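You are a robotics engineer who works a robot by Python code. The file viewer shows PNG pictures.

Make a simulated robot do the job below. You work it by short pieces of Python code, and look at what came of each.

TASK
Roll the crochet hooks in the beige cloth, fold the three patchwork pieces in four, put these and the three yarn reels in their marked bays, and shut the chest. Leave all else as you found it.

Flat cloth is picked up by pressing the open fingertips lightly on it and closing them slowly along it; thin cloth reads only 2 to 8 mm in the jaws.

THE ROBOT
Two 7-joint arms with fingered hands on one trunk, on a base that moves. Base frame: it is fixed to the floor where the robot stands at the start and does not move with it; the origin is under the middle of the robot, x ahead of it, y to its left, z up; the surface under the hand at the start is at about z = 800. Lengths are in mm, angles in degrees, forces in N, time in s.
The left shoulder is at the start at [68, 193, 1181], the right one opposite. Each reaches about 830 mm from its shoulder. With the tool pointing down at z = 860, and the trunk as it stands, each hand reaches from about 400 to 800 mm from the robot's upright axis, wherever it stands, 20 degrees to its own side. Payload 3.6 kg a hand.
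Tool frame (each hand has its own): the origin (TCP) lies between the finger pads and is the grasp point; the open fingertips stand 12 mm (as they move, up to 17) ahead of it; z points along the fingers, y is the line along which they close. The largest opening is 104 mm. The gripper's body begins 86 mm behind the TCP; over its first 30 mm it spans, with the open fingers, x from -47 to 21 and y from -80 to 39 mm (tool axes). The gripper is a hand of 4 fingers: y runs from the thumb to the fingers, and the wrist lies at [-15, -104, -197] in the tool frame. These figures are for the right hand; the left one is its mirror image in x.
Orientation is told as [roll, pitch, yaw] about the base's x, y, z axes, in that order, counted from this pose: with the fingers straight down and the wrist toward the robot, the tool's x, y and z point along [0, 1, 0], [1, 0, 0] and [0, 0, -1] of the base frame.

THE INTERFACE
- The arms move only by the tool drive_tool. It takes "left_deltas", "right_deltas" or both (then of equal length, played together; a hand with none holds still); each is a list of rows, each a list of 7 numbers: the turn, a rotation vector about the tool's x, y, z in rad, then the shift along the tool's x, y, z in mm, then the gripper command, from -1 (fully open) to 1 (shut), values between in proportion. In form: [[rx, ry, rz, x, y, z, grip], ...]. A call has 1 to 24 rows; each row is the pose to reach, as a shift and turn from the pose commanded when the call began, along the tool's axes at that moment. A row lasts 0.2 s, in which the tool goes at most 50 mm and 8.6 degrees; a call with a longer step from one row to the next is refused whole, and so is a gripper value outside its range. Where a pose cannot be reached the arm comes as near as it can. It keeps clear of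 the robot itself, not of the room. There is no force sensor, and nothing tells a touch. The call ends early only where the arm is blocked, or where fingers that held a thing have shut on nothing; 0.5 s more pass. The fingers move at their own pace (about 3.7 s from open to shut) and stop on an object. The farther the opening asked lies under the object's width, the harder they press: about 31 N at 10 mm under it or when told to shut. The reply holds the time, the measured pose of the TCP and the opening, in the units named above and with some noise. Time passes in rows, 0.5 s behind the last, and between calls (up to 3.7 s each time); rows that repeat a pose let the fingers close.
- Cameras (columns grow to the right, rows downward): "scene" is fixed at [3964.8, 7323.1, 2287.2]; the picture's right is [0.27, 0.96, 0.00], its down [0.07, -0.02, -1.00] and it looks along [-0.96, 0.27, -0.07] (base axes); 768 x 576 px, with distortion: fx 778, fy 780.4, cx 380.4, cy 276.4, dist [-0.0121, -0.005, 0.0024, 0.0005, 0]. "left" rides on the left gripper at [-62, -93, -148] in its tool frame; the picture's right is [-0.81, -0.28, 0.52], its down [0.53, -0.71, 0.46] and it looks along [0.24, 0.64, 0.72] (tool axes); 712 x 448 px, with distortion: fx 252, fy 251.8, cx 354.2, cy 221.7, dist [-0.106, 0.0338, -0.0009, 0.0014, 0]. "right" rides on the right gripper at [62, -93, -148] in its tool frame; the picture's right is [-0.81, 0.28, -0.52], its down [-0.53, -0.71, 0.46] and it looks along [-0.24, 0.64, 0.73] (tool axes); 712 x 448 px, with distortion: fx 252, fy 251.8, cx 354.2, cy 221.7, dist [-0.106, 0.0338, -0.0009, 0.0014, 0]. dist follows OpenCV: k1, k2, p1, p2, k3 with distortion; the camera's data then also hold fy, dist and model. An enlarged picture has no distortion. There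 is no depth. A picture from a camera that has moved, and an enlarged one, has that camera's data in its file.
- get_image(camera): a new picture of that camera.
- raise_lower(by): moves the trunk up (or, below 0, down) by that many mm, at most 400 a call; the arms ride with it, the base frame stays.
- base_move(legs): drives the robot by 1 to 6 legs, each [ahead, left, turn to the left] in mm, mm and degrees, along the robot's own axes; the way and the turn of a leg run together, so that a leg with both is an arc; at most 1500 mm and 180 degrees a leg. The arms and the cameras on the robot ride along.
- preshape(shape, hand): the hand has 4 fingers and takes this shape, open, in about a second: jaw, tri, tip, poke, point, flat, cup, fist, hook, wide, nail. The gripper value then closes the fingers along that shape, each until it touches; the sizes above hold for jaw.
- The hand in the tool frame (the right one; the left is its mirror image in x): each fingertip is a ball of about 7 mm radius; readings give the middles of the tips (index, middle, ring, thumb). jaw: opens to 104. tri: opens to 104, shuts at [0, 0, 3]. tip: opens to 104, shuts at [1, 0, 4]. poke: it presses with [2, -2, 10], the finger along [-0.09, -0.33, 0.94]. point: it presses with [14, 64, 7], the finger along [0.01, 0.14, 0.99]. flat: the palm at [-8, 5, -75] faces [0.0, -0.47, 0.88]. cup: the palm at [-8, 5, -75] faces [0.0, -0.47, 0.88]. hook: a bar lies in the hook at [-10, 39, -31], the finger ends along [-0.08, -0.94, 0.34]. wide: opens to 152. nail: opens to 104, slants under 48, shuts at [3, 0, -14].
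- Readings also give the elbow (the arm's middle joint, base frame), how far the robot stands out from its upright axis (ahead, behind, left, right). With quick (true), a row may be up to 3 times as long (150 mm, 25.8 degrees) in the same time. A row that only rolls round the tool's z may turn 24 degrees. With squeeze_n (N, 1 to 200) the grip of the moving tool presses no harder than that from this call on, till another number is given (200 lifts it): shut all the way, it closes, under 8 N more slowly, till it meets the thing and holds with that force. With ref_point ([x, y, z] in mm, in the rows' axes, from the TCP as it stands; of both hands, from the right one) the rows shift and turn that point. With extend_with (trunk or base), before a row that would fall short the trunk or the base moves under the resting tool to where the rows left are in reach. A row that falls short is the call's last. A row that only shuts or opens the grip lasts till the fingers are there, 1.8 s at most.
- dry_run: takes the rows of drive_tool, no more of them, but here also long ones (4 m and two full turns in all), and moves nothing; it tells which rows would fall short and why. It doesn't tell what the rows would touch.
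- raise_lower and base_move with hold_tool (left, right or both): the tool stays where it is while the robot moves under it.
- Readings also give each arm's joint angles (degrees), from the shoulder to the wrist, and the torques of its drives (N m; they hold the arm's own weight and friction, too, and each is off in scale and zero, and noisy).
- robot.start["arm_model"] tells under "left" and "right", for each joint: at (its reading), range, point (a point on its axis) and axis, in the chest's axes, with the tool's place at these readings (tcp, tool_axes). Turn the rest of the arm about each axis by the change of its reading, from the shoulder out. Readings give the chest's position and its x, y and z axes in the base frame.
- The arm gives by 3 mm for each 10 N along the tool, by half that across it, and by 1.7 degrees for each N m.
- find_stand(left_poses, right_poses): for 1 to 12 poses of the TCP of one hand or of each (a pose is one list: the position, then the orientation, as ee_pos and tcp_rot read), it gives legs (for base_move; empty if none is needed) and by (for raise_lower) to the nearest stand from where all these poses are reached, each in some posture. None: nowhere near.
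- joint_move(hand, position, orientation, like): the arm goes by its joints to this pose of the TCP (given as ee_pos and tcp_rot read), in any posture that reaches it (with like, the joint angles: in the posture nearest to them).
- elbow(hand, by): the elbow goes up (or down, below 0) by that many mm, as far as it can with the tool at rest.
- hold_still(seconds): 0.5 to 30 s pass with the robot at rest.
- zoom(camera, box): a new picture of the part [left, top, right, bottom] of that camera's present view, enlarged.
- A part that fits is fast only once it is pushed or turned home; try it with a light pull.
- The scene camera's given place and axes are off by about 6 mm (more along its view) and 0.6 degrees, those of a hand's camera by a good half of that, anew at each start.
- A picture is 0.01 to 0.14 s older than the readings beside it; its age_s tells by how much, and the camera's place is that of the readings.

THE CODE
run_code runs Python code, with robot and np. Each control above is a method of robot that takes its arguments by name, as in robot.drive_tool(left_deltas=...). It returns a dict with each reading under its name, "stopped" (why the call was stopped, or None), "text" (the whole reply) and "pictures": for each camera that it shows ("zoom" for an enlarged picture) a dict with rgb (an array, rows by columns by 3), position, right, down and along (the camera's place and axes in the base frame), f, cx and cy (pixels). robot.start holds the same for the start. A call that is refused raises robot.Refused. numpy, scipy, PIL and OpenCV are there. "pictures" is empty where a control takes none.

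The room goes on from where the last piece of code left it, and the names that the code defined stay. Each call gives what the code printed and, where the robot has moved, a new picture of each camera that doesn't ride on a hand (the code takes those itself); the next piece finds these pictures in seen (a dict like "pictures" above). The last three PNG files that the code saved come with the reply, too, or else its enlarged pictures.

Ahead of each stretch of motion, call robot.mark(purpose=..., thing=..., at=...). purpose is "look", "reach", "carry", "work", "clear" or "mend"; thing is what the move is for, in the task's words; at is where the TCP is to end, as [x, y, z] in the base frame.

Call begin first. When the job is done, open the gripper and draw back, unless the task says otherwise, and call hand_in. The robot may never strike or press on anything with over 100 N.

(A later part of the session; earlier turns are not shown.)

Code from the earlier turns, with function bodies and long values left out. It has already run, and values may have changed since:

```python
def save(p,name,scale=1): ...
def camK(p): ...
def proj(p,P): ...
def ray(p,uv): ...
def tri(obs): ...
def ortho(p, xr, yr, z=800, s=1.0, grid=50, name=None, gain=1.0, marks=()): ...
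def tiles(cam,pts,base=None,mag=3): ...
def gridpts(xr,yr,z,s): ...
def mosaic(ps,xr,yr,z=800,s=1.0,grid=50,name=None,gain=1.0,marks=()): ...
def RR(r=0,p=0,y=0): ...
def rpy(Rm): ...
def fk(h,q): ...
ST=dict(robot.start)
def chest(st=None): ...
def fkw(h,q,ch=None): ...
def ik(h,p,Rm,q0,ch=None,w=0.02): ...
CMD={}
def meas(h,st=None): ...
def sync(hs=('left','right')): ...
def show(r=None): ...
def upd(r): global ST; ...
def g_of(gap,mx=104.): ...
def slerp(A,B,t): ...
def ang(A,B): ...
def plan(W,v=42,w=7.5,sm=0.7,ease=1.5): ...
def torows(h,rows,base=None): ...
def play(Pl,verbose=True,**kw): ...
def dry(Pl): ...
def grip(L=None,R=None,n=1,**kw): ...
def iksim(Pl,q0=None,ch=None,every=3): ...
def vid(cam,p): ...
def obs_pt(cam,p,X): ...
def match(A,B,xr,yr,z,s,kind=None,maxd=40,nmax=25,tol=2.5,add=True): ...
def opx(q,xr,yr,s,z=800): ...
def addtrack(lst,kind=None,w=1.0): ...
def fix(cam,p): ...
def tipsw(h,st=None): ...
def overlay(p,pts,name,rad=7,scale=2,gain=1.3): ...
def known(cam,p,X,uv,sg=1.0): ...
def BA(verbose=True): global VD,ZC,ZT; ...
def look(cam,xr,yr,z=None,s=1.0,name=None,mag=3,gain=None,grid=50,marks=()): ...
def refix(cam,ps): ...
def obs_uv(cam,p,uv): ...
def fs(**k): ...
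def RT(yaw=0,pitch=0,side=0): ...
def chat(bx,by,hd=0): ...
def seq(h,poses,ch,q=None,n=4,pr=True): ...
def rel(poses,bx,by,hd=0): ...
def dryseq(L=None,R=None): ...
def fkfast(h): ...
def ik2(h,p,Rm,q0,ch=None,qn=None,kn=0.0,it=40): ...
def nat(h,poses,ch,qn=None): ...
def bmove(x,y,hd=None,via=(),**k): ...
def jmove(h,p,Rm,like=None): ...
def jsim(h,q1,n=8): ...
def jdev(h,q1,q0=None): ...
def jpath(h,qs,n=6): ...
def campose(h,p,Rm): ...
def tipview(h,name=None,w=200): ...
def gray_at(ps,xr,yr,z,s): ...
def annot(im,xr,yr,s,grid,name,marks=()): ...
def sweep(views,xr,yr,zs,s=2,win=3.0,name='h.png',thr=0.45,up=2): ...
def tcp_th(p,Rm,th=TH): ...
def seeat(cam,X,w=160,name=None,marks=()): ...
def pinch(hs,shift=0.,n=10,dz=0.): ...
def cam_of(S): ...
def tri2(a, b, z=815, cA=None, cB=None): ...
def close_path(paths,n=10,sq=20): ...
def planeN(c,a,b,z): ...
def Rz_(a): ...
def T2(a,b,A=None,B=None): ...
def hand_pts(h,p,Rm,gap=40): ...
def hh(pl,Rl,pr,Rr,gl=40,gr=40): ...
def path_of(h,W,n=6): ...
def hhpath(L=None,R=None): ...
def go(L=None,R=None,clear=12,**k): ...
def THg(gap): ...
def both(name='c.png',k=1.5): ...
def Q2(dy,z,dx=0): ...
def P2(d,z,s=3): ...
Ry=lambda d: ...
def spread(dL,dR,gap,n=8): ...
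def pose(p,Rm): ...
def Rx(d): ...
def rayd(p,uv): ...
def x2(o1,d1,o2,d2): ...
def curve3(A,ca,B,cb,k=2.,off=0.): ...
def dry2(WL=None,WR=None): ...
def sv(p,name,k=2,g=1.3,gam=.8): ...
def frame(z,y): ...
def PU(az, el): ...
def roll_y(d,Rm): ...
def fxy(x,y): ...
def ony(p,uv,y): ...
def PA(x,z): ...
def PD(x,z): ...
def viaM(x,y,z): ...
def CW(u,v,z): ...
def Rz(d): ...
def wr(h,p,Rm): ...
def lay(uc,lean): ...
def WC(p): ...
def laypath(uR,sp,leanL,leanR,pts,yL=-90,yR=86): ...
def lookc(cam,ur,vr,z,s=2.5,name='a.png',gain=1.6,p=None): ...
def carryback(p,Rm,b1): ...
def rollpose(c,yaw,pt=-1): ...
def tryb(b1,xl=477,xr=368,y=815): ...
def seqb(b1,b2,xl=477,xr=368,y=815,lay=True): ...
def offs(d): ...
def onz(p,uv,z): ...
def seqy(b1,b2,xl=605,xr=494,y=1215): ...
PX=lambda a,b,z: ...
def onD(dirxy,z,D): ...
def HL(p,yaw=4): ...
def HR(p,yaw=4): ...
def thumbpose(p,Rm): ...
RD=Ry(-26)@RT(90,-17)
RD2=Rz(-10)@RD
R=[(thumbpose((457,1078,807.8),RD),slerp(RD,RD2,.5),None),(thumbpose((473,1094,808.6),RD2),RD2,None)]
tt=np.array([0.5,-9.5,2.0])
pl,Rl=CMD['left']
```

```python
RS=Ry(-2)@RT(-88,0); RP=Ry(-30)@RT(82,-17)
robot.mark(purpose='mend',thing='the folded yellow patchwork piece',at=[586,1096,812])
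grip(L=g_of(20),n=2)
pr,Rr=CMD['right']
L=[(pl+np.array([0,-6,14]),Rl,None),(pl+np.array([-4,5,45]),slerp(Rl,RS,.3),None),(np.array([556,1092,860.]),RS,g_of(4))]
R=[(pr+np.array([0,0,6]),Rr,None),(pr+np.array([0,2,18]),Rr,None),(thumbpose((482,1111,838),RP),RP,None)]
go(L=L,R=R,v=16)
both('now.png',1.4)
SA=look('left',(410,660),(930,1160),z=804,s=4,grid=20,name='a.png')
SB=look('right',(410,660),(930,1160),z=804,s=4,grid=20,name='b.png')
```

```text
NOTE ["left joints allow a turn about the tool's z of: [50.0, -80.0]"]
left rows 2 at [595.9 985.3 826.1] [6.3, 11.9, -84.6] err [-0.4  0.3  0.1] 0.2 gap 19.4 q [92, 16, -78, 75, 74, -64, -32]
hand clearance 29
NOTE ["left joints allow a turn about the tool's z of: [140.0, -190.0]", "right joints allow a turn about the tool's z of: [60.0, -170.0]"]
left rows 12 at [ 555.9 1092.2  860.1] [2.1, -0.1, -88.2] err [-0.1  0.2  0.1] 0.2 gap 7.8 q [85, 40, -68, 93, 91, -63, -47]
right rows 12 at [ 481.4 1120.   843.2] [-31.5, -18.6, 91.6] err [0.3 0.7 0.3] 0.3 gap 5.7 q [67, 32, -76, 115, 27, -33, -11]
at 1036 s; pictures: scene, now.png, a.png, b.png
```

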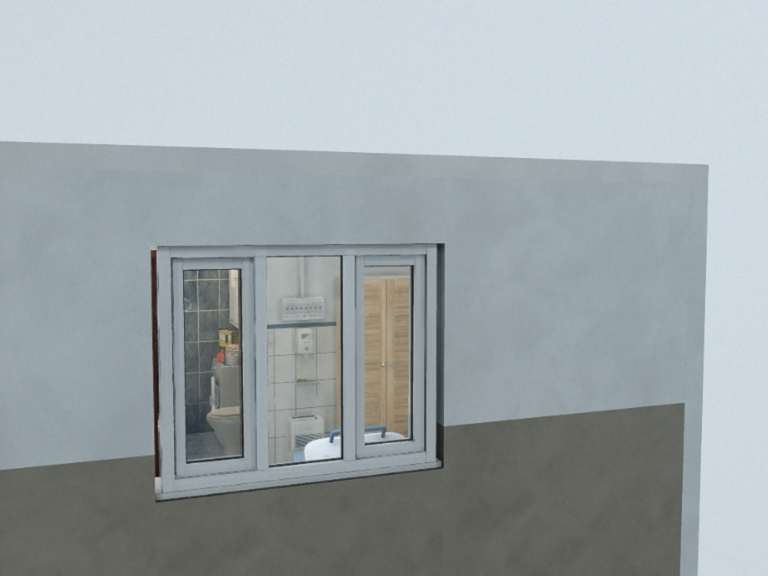

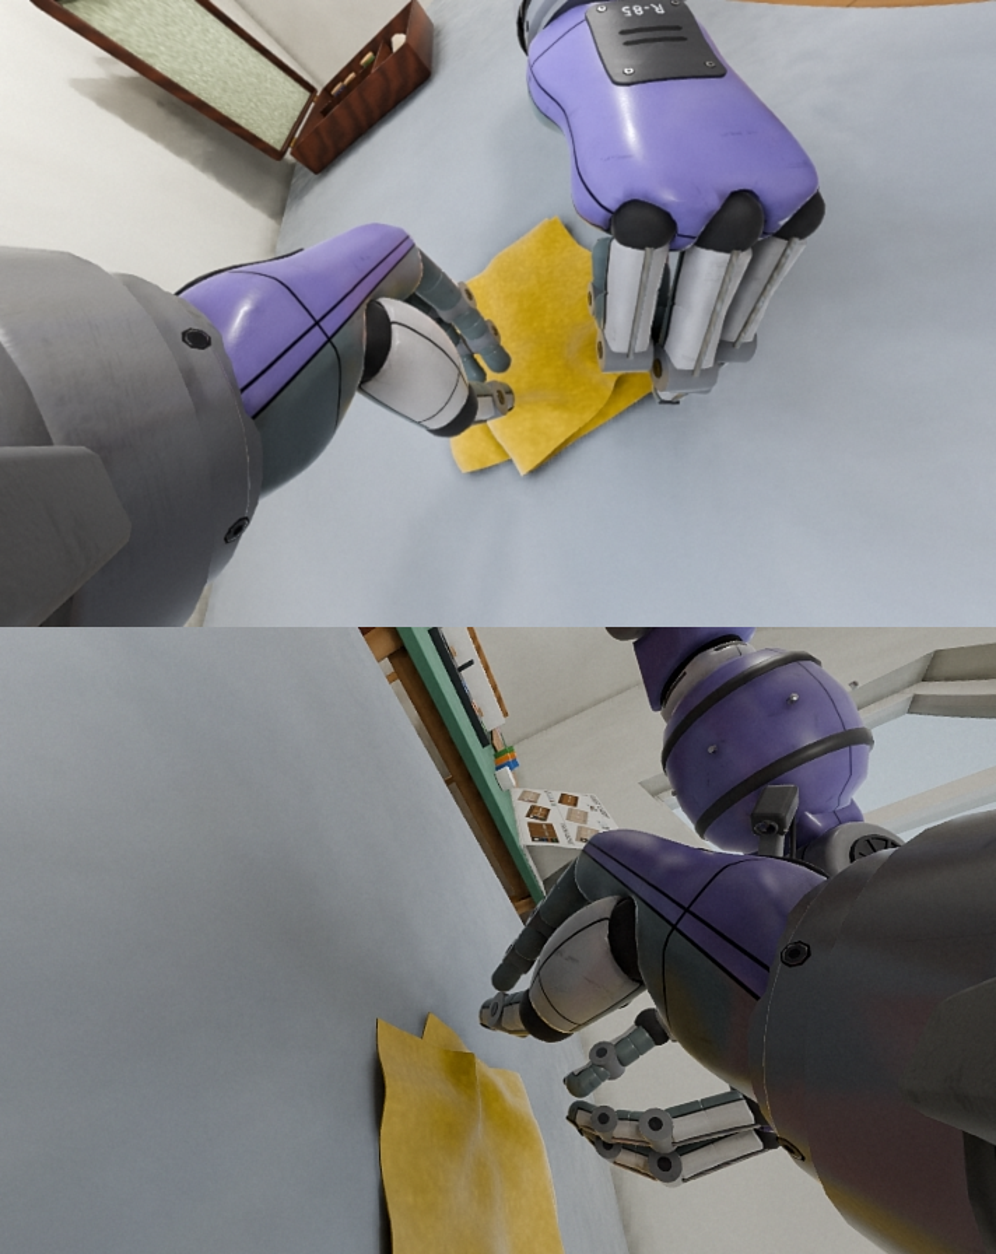

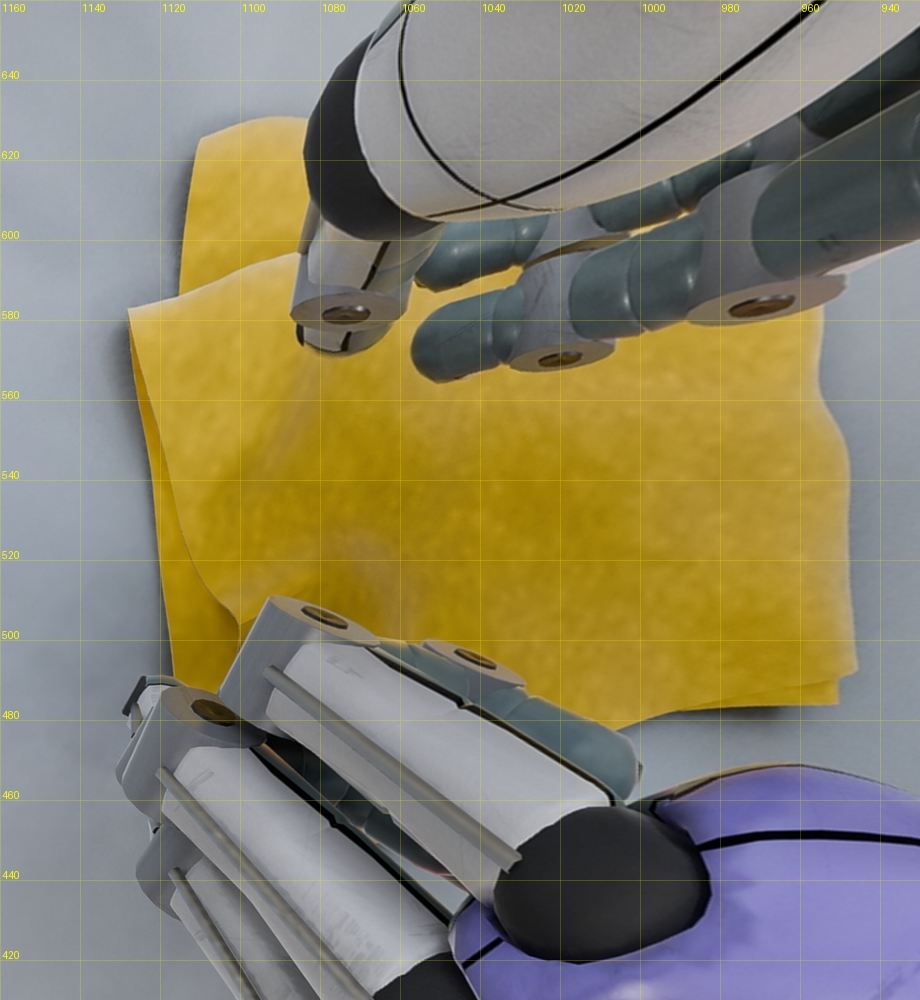

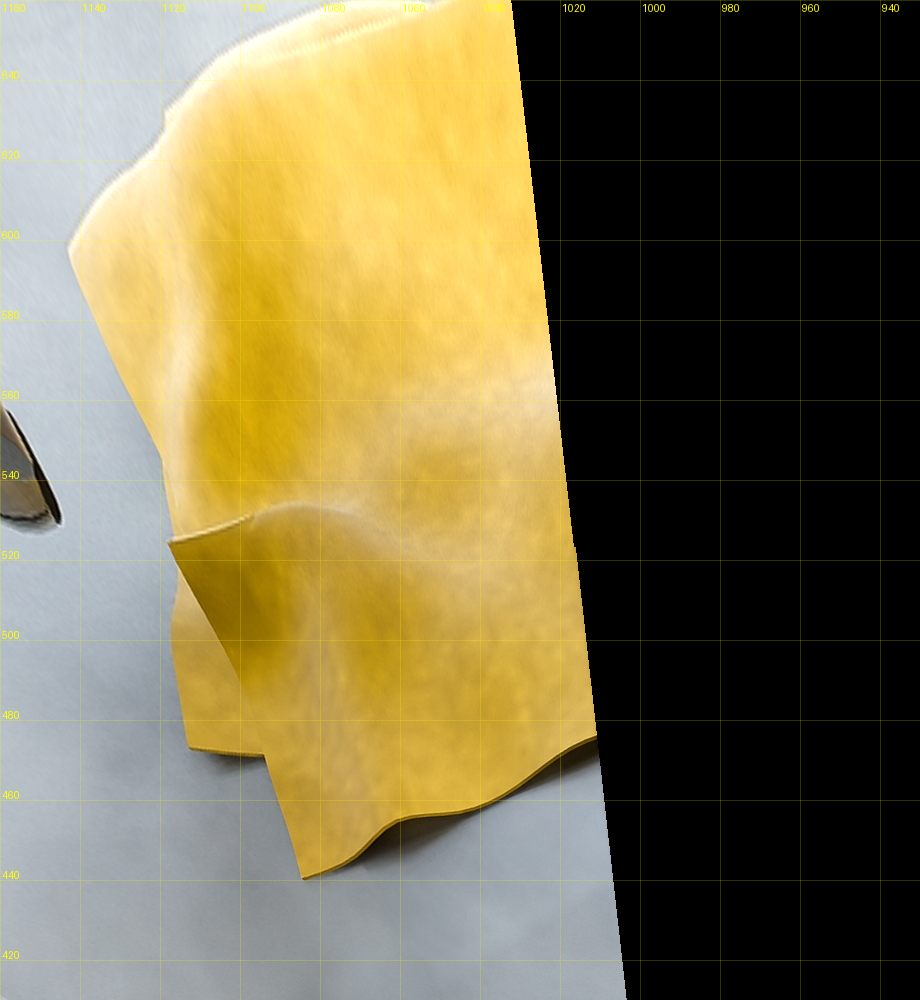

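```python
tt=np.array(ST['right_fingertips'][3]); print(tt,ST['left_fingertips'])
L=[(np.array([550,1096,835.]),RS,None),(np.array([548,1096,812.3]),RS,None)]
R=[(thumbpose((483,1107,818),RP),RP,None),(thumbpose((483,1107,808.2),RP),RP,None)]
go(L=L,R=R,v=9,clear=8)
print(tipsw('right').round(1),tipsw('left').round(1))
go(L=[(np.array([587,1099,812.5]),Rz(-8)@RS,None)],v=6,clear=8)
print(tipsw('right').round(1),tipsw('left').round(1))
both('now.png',1.4)
SA=look('left',(410,660),(930,1160),z=804,s=4,grid=20,name='a.png')
SB=look('right',(410,660),(930,1160),z=804,s=4,grid=20,name='b.png')
```

```text
[  0.  -10.8   3.8] [[-6.1, 9.9, 2.3], [11.2, 9.7, 2.9], [27.5, 10.2, 0.1], [-0.4, -9.1, 2.1]]
hand clearance 18
NOTE ["left joints allow a turn about the tool's z of: [140.0, -130.0]", "right joints allow a turn about the tool's z of: [60.0, -160.0]"]
left rows 7 at [ 548.3 1096.3  813.9] [2.2, -0.1, -88.2] err [0.3 0.3 1.6] 0.3 gap 3.0 q [80, 40, -68, 90, 89, -59, -51]
right rows 7 at [ 480.9 1116.2  815.7] [-31.5, -18.6, 91.6] err [0.2 0.1 1. ] 0.3 gap 5.7 q [65, 32, -77, 112, 25, -29, -12]
[[ 481.6 1127.1  814.8]
 [ 464.4 1098.   856.8]
 [ 474.5 1089.8  870.6]
 [ 483.8 1107.3  810.9]] [[ 542.4 1087.3  809.6]
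 [ 559.7 1087.9  810.5]
 [ 576.1 1087.   814.9]
 [ 548.5 1106.6  811.4]]
hand clearance 25
NOTE ["left joints allow a turn about the tool's z of: [110.0, -220.0]"]
left rows 9 at [ 586.7 1099.2  813.7] [2.1, -0.3, -95.9] err [-0.3  0.2  1.2] 0.3 gap 4.3 q [84, 33, -67, 74, 96, -67, -67]
[[ 481.3 1127.4  815.4]
 [ 464.1 1098.3  857.3]
 [ 474.2 1090.1  871.2]
 [ 482.5 1107.1  810.1]] [[ 579.7 1091.1  809.4]
 [ 596.9 1089.4  810.4]
 [ 613.  1086.2  814.7]
 [ 588.2 1109.4  811.2]]
at 1041 s; pictures: scene, now.png, a.png, b.png
```

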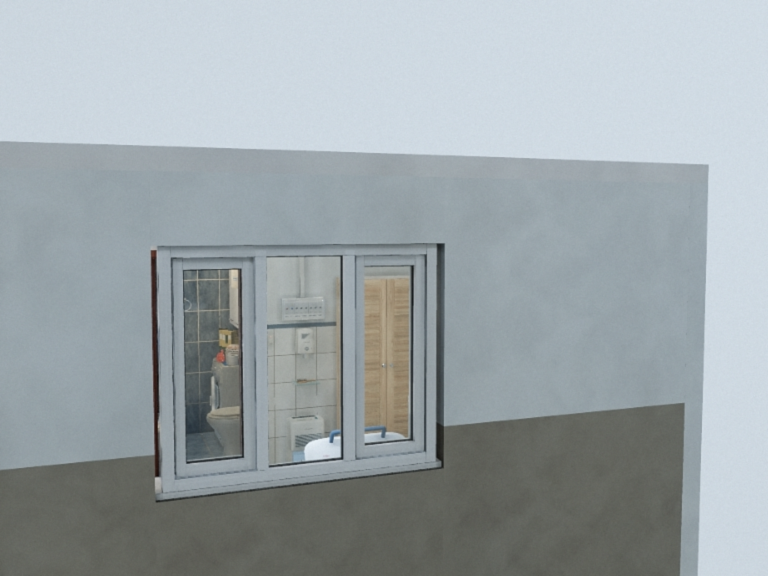

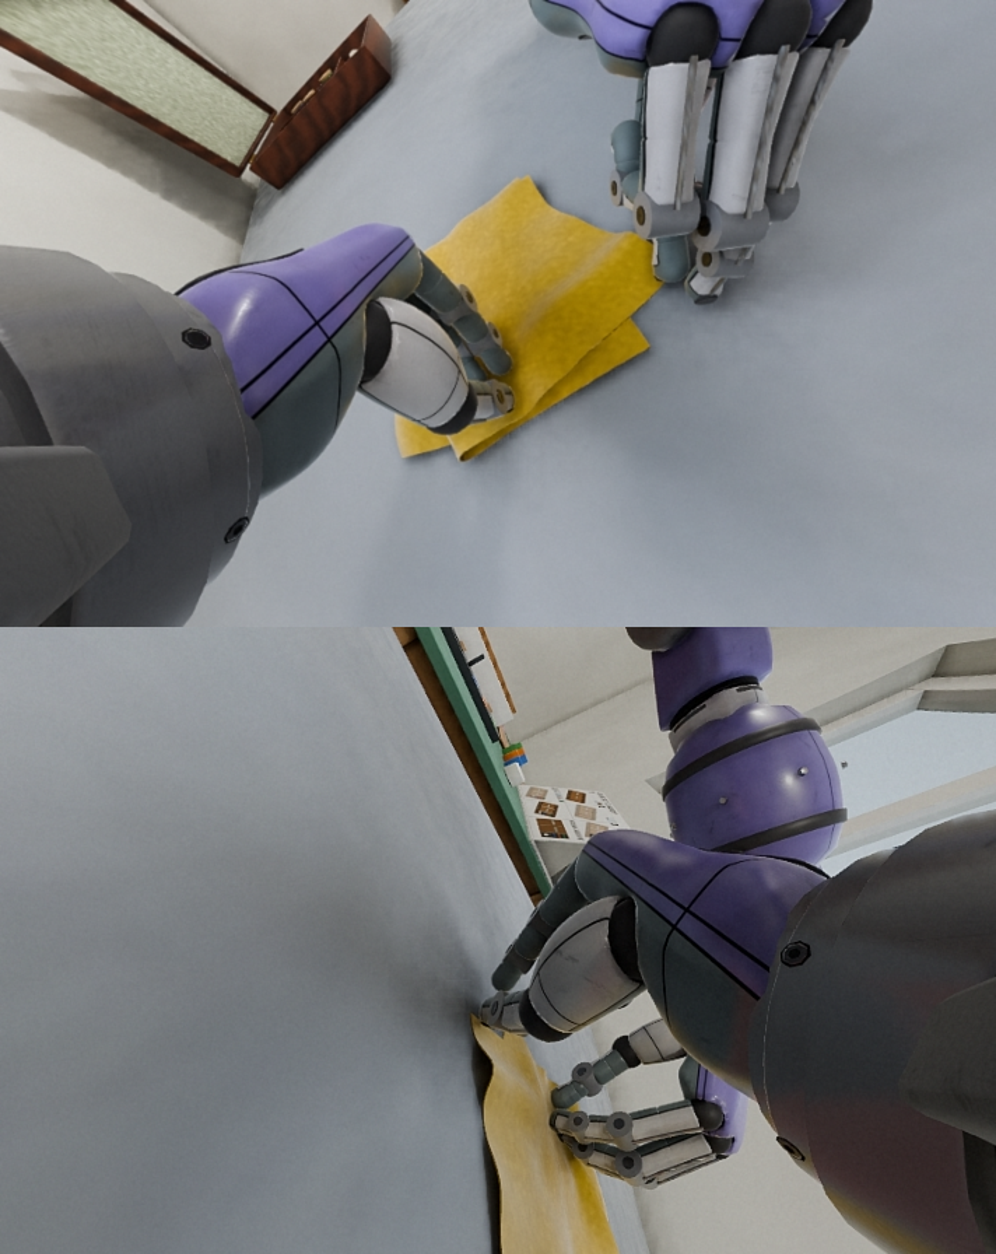

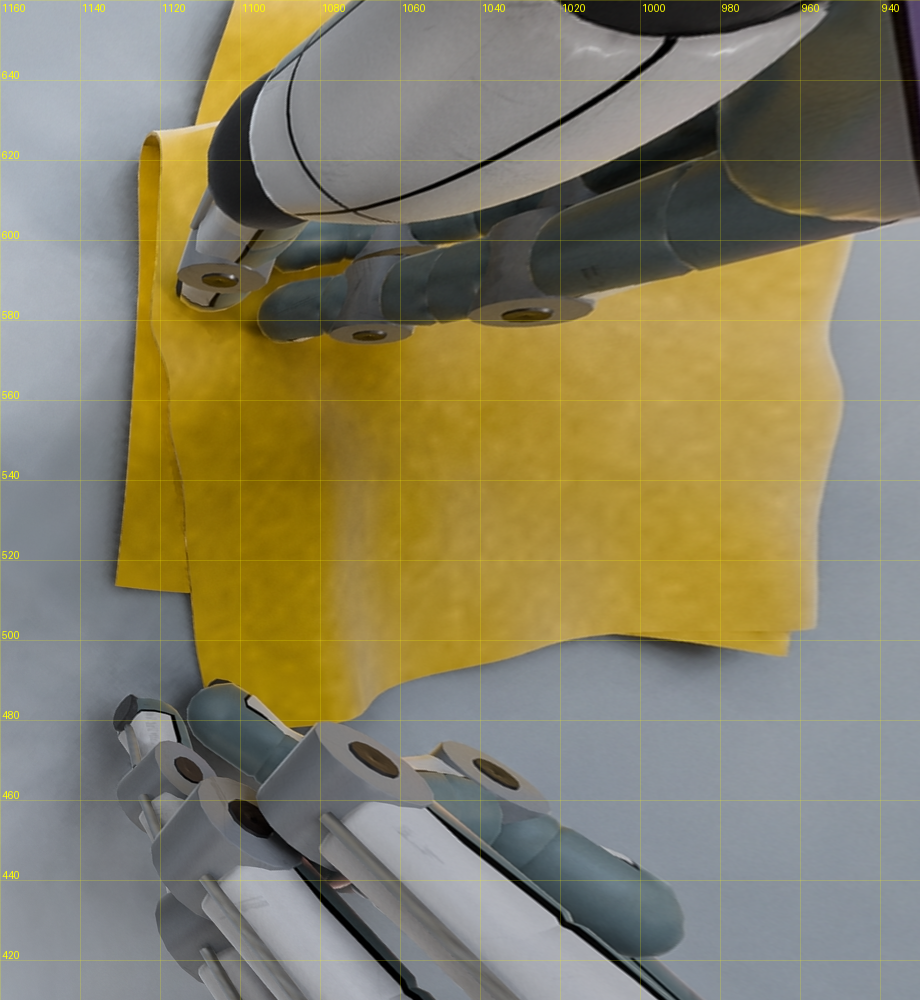

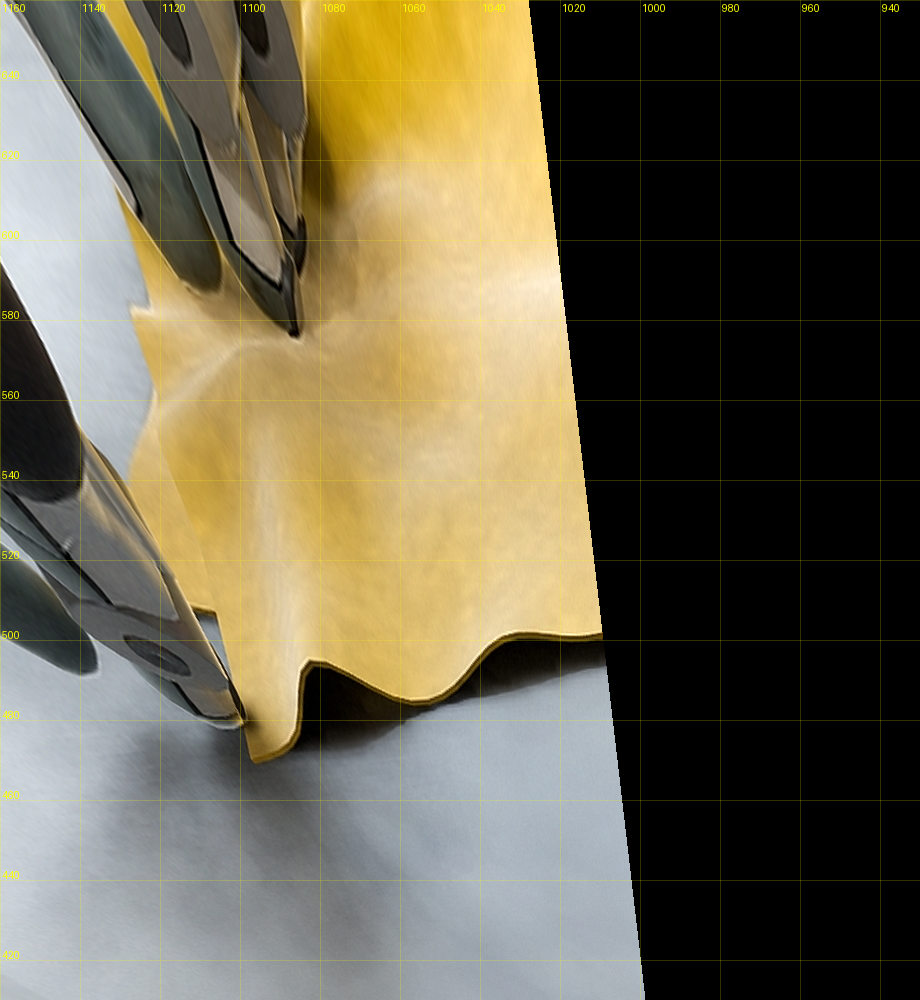

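```python
pr,Rr=CMD['right']
R=[(pr+np.array([0,6,14]),RP,None),(thumbpose((521,1123.5,822),RP),RP,None),(thumbpose((523,1123.5,804.3),RP),RP,None)]
go(R=R,v=10,clear=8)
print(tipsw('right').round(1),tipsw('left').round(1))
A=seeat('left',np.array([540,1115,806.]),w=240,name='a.png')
```

```text
hand clearance 26
NOTE ["right joints allow a turn about the tool's z of: [60.0, -30.0]"]
right rows 9 at [ 520.4 1132.6  814.1] [-31.7, -18.7, 91.7] err [-0.3 -0.   3.3] 0.3 gap 6.2 q [71, 27, -79, 102, 32, -25, -15]
[[ 521.1 1143.5  813.2]
 [ 503.8 1114.3  855.1]
 [ 513.9 1106.1  868.9]
 [ 523.9 1124.1  810.7]] [[ 579.2 1091.4  809.4]
 [ 596.8 1089.2  810.7]
 [ 612.9 1086.   815. ]
 [ 588.1 1109.2  811.5]]
at 1043 s; pictures: scene, a.png
```

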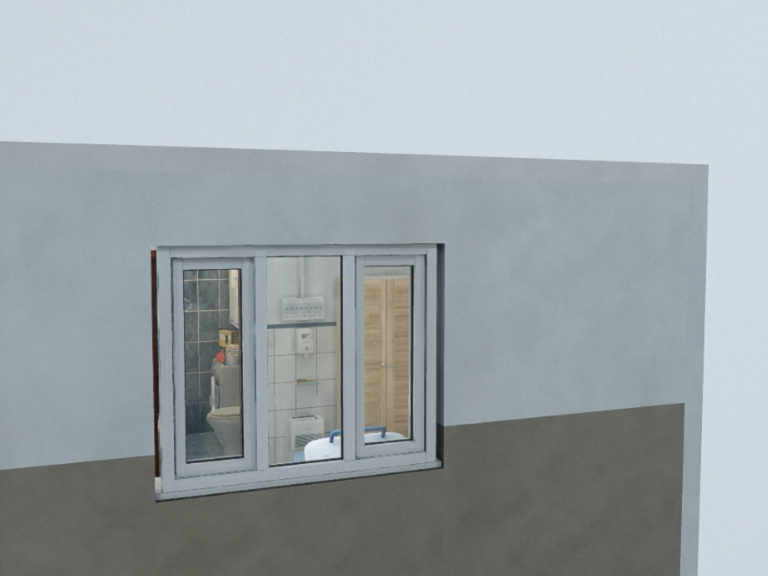

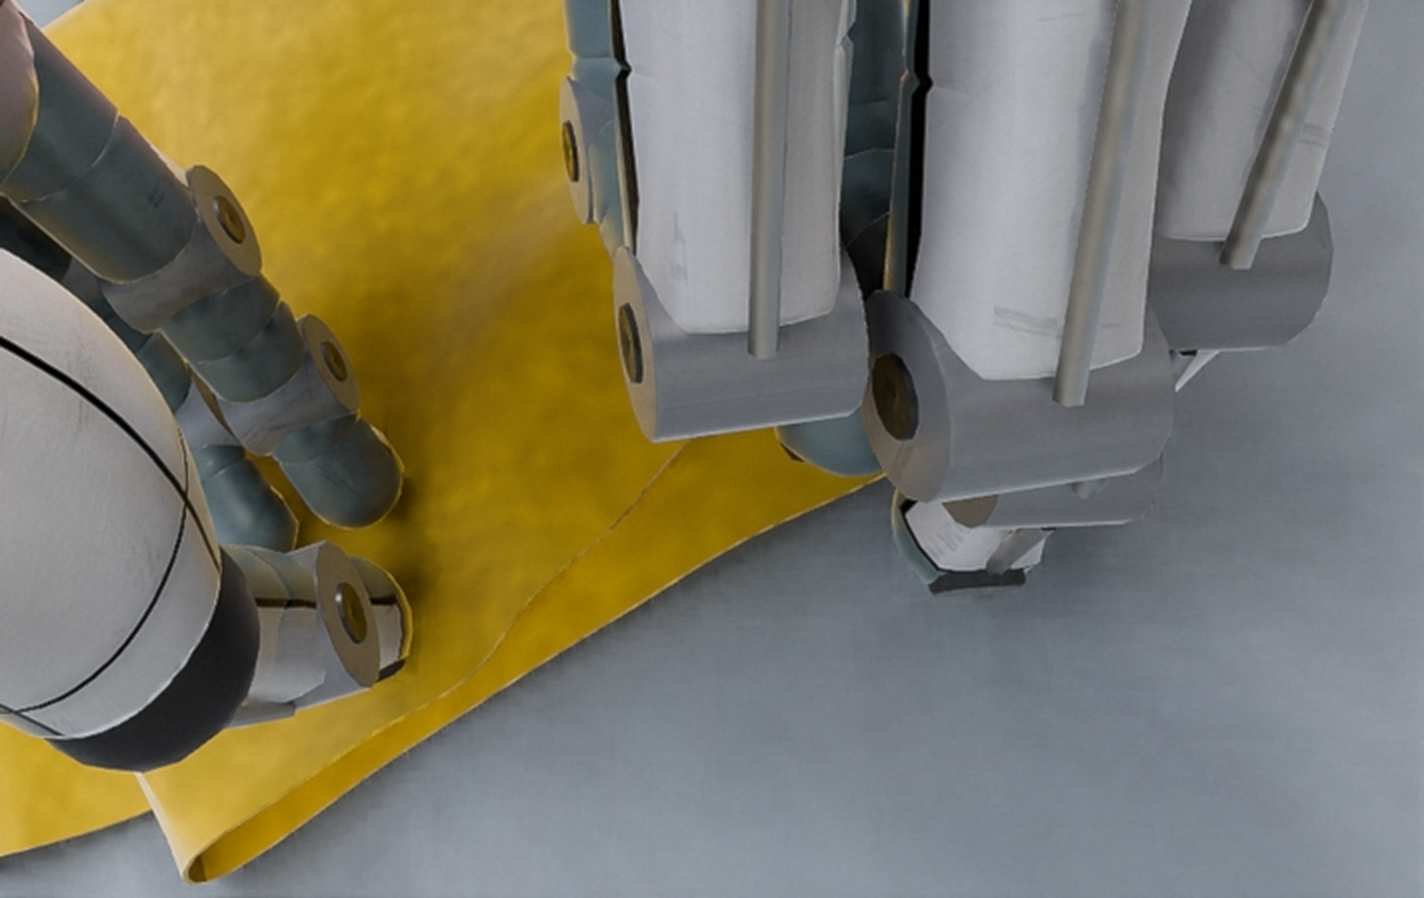

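```python
pl,Rl=CMD['left']
go(L=[(pl+np.array([35,1,0.3]),Rz(-6)@Rl,None)],v=5,clear=8)
print(tipsw('right').round(1),tipsw('left').round(1))
both('now.png',1.4)
SA=look('left',(450,700),(930,1160),z=804,s=4,grid=20,name='a.png')
SB=look('right',(450,700),(930,1160),z=804,s=4,grid=20,name='b.png')
```

```text
NOTE ["left joints allow a turn about the tool's z of: [30.0, -220.0]"]
left rows 9 at [ 621.  1100.   813.7] [1.8, -0.3, -101.8] err [-1.   0.   0.9] 0.4 gap 4.9 q [88, 24, -66, 56, 99, -74, -81]
[[ 522.3 1144.7  814.5]
 [ 504.9 1115.4  856.3]
 [ 515.  1107.2  870.2]
 [ 522.7 1125.7  810.3]] [[ 613.6 1092.3  808.7]
 [ 630.1 1089.2  810.3]
 [ 645.8 1084.4  814.5]
 [ 623.6 1110.   811.2]]
at 1045 s; pictures: scene, now.png, a.png, b.png
```

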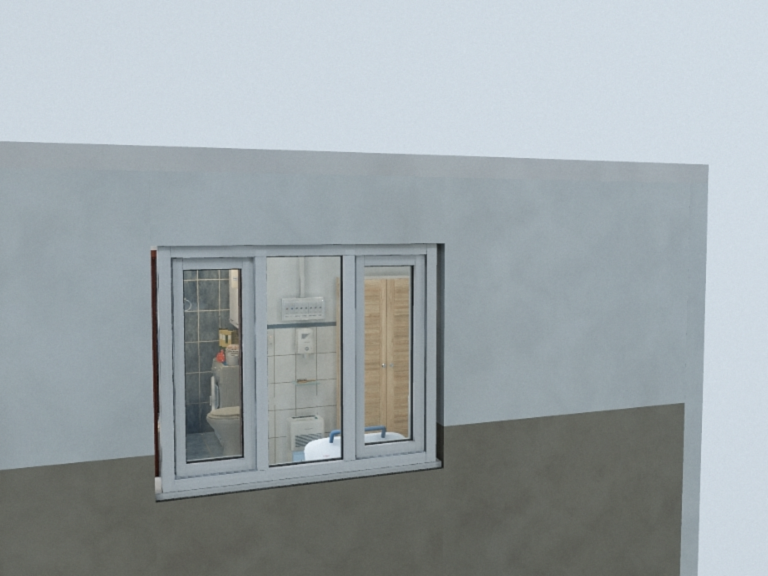

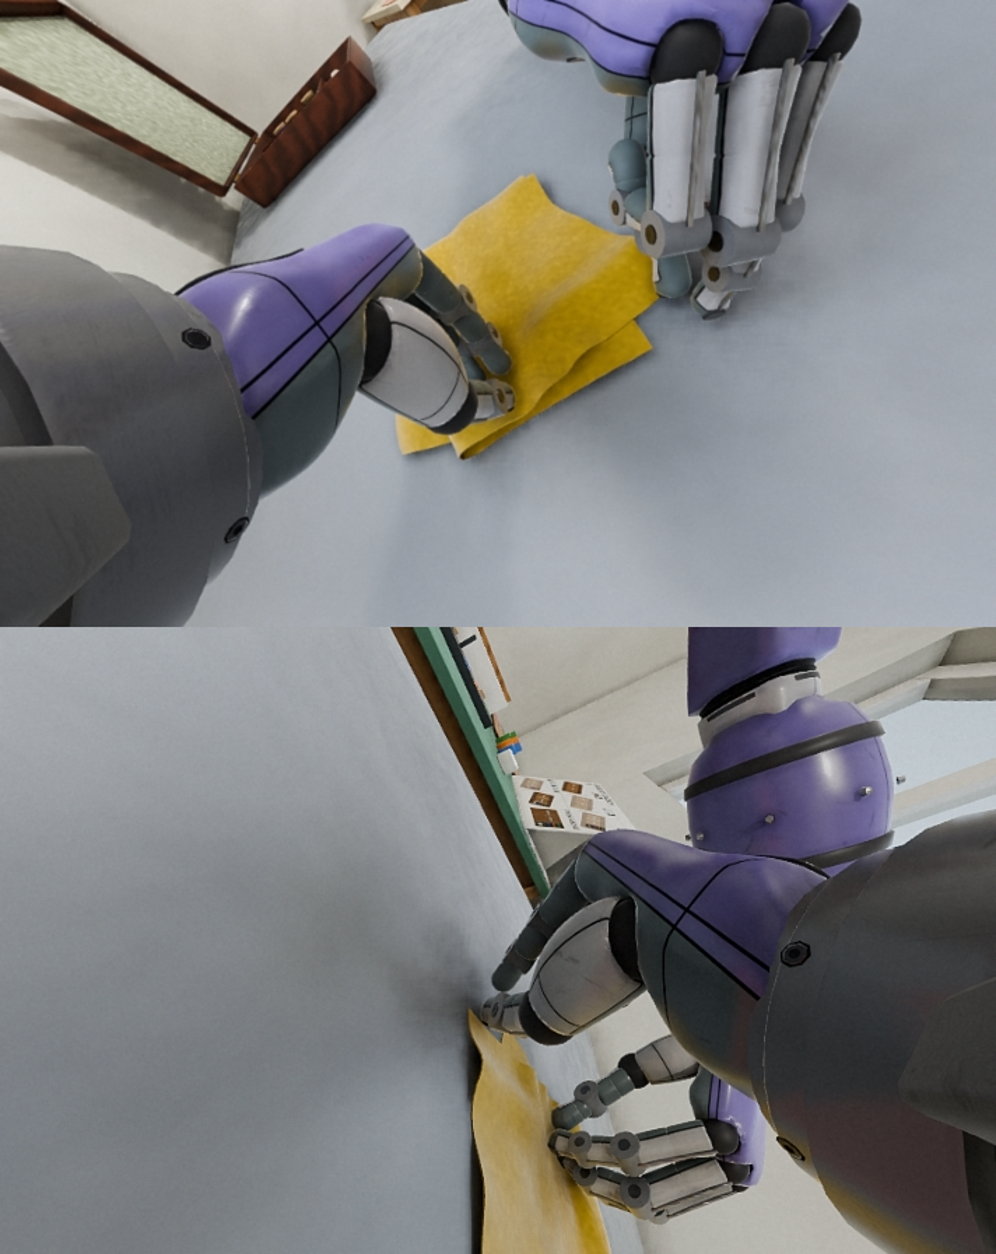

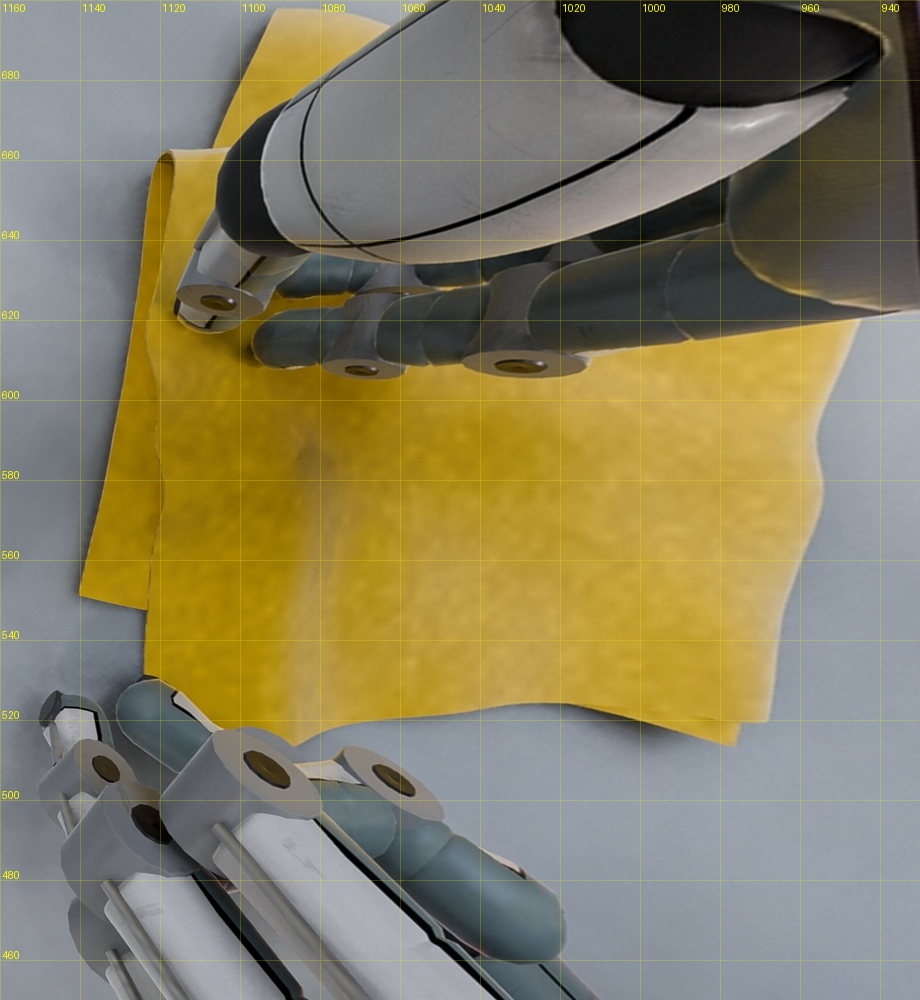

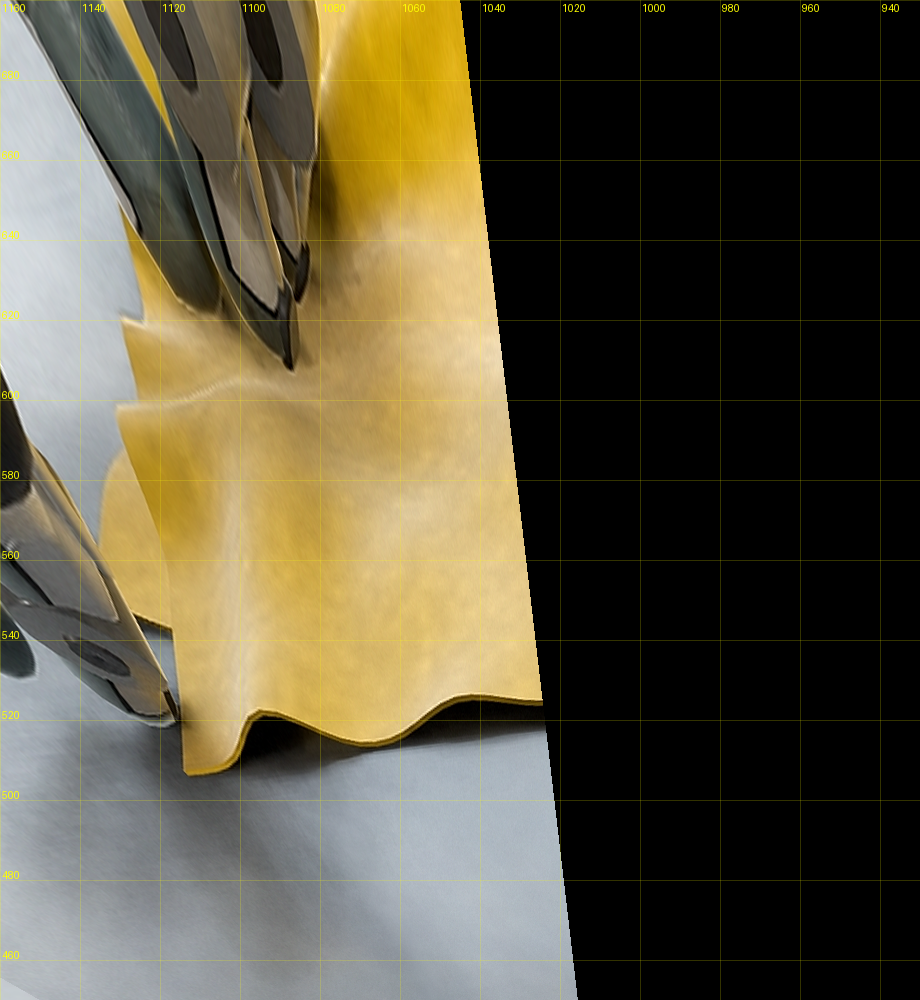

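```python
pr,Rr=CMD['right']
RF=Ry(-18)@RT(90,0)
R=[(pr+np.array([-2,0,18]),RP,None),(np.array([519,1088,836.]),RF,g_of(26))]
print([round(hh(*CMD['left'],w[0],w[1],5,26)) for w in R])
robot.mark(purpose='mend',thing='the folded yellow patchwork piece',at=[520,1088,809])
go(R=R,v=10,clear=8)
print(tipsw('right').round(1))
A=seeat('left',np.array([540,1095,806.]),w=240,name='a.png'); B=seeat('right',np.array([520,1090,806.]),w=220,name='b.png')
SB=look('right',(450,700),(930,1160),z=804,s=4,grid=20,name='c.png')
```

```text
[62, 51]
NOTE ["right joints allow a turn about the tool's z of: [150.0, -120.0]"]
right rows 8 at [ 519.2 1088.5  836. ] [-18.3, 0.2, 89.9] err [0.2 0.5 0. ] 0.4 gap 25.9 q [89, 27, -86, 104, 56, -48, -17]
[[ 520.3 1107.6  832.3]
 [ 512.8 1085.   883.3]
 [ 526.1 1081.4  896.4]
 [ 520.5 1067.7  833.5]]
at 1047 s; pictures: scene, a.png, b.png, c.png
```

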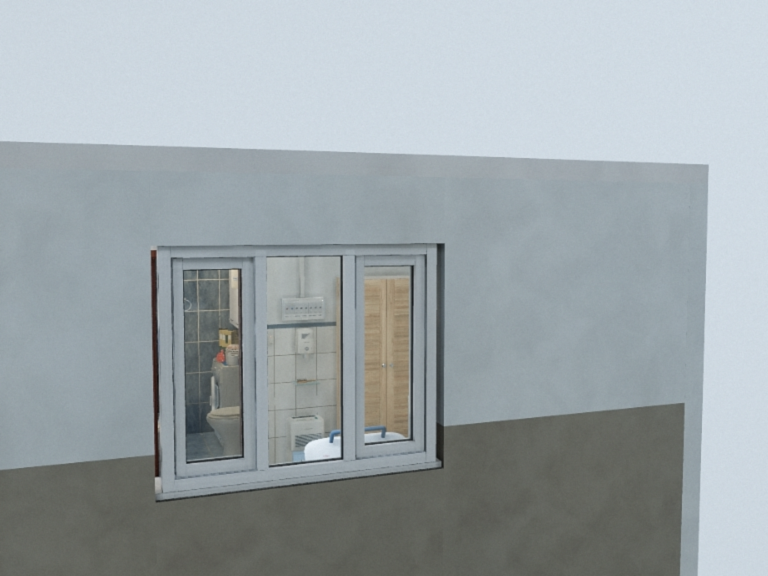

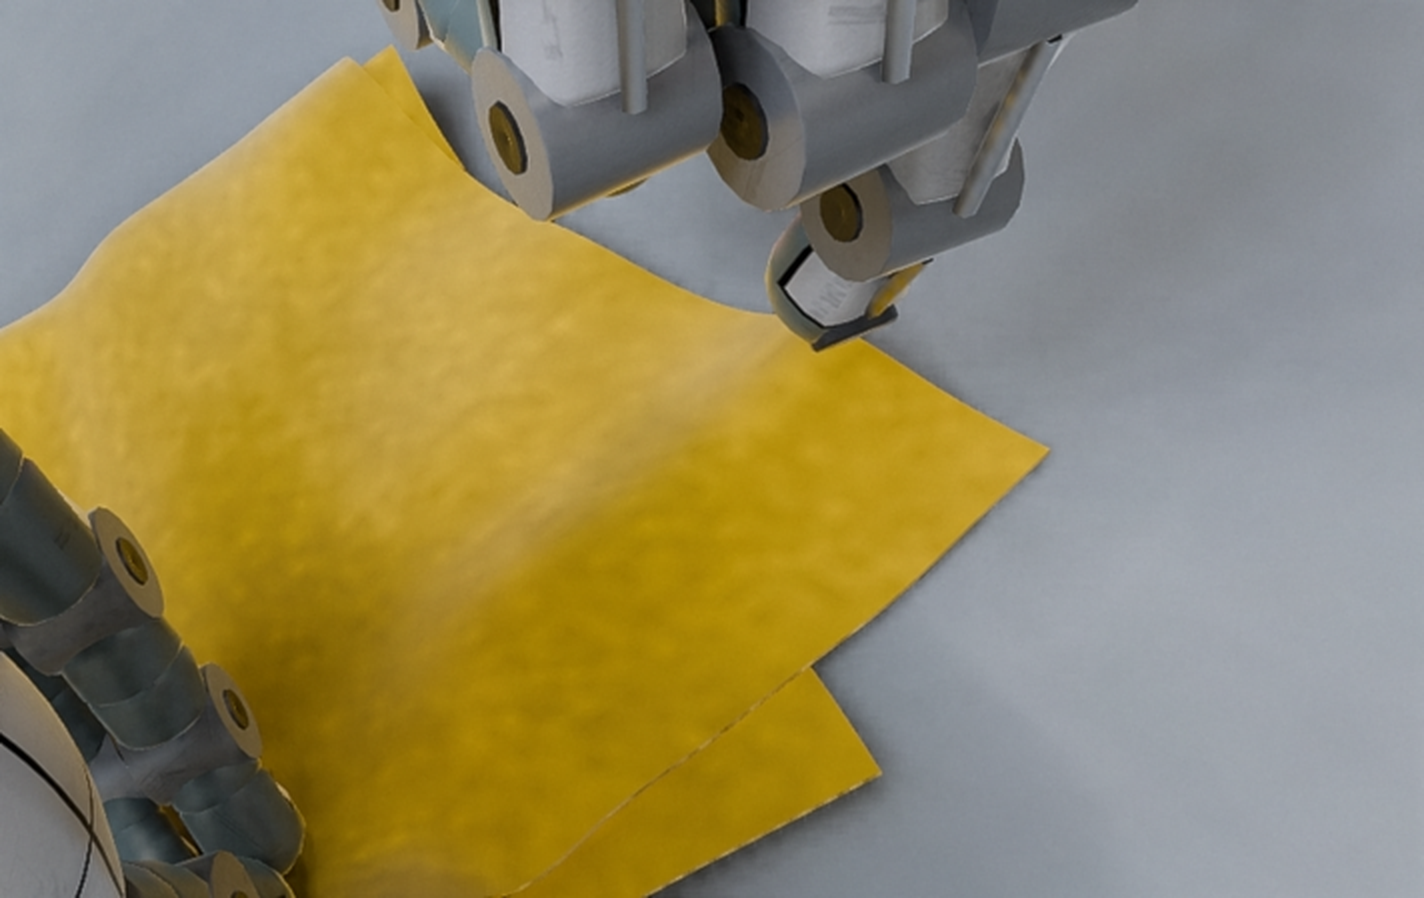

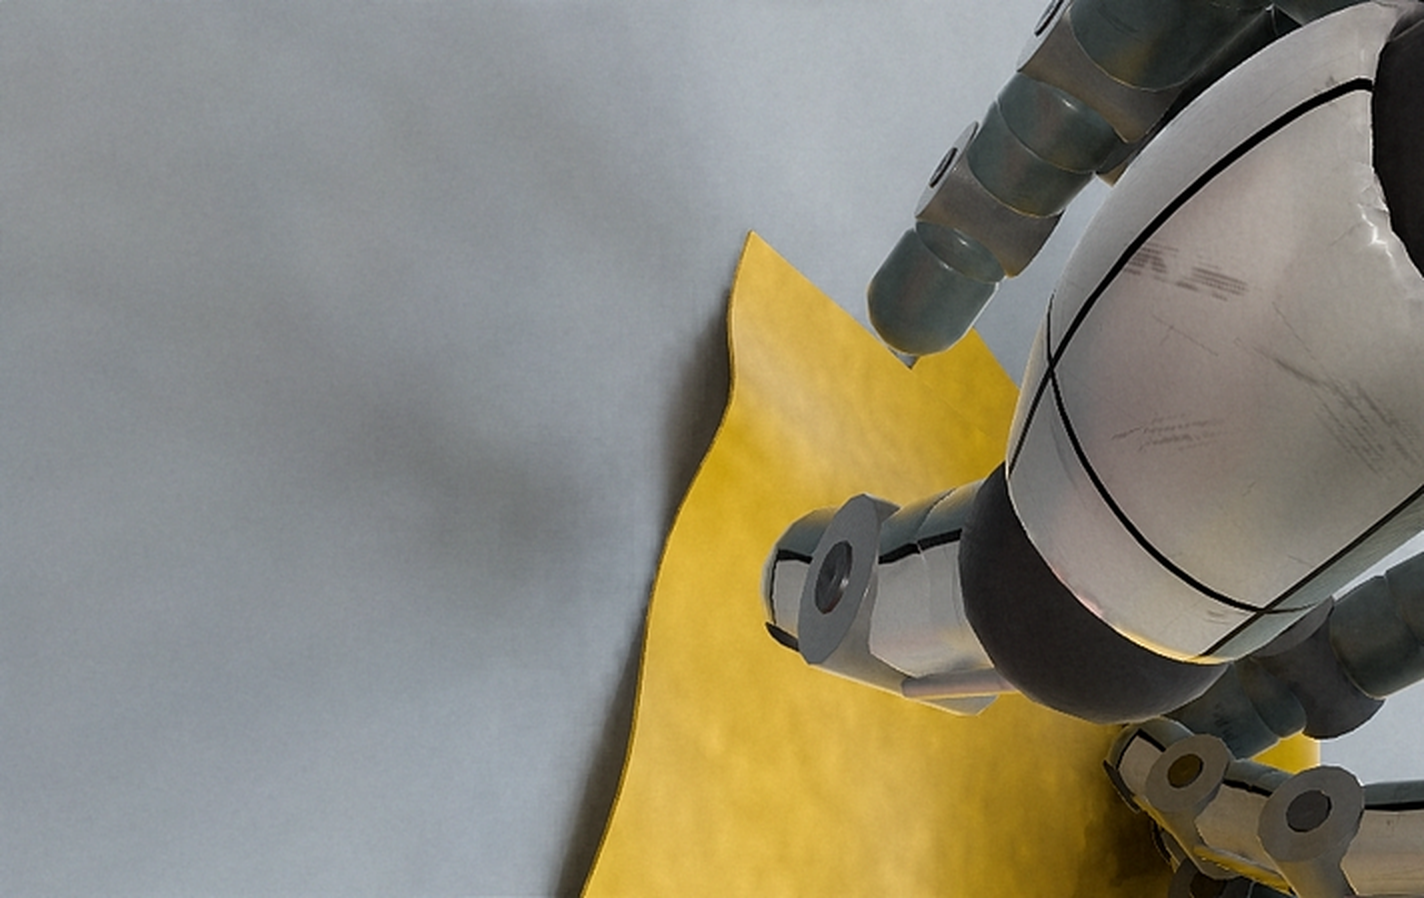

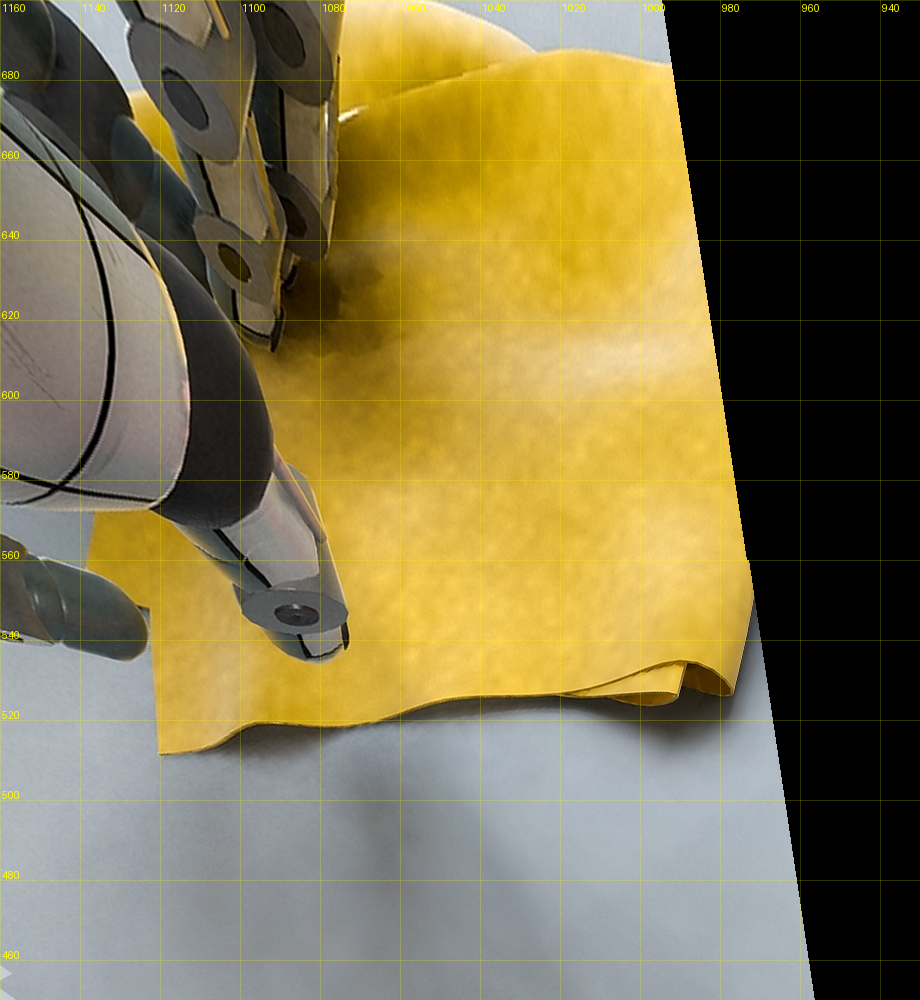

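```python
go(R=[(np.array([525.5,1091.5,810.6]),RF,g_of(28))],v=8,clear=8)
print(tipsw('right').round(1))
close_path({'right':((525.5,1091.5,810.8),None)},n=10,sq=9)
print(tipsw('right').round(1))
A=seeat('left',np.array([540,1095,806.]),w=240,name='a.png'); B=seeat('right',np.array([520,1090,806.]),w=160,name='b.png')
```

```text
NOTE ["right joints allow a turn about the tool's z of: [150.0, -110.0]"]
right rows 5 at [ 525.  1091.8  812.7] [-18.3, 0.1, 89.9] err [-0.5  0.3  2.1] 0.3 gap 28.4 q [87, 25, -86, 100, 56, -45, -19]
[[ 527.1 1111.9  808.7]
 [ 517.9 1087.6  860. ]
 [ 531.9 1084.6  873.1]
 [ 525.7 1069.8  809.7]]
right [525.7, 1092.1, 812.2] gap 10.5 [[2.0, 7.1, 1.8], [-8.2, -2.2, -58.0], [-25.0, -4.0, -66.3], [0.4, -8.2, 0.7]]
[[ 524.4 1099.2  809.9]
 [ 515.7 1089.8  869.9]
 [ 529.1 1088.   883. ]
 [ 525.5 1083.9  811.4]]
at 1052 s; pictures: scene, a.png, b.png
```

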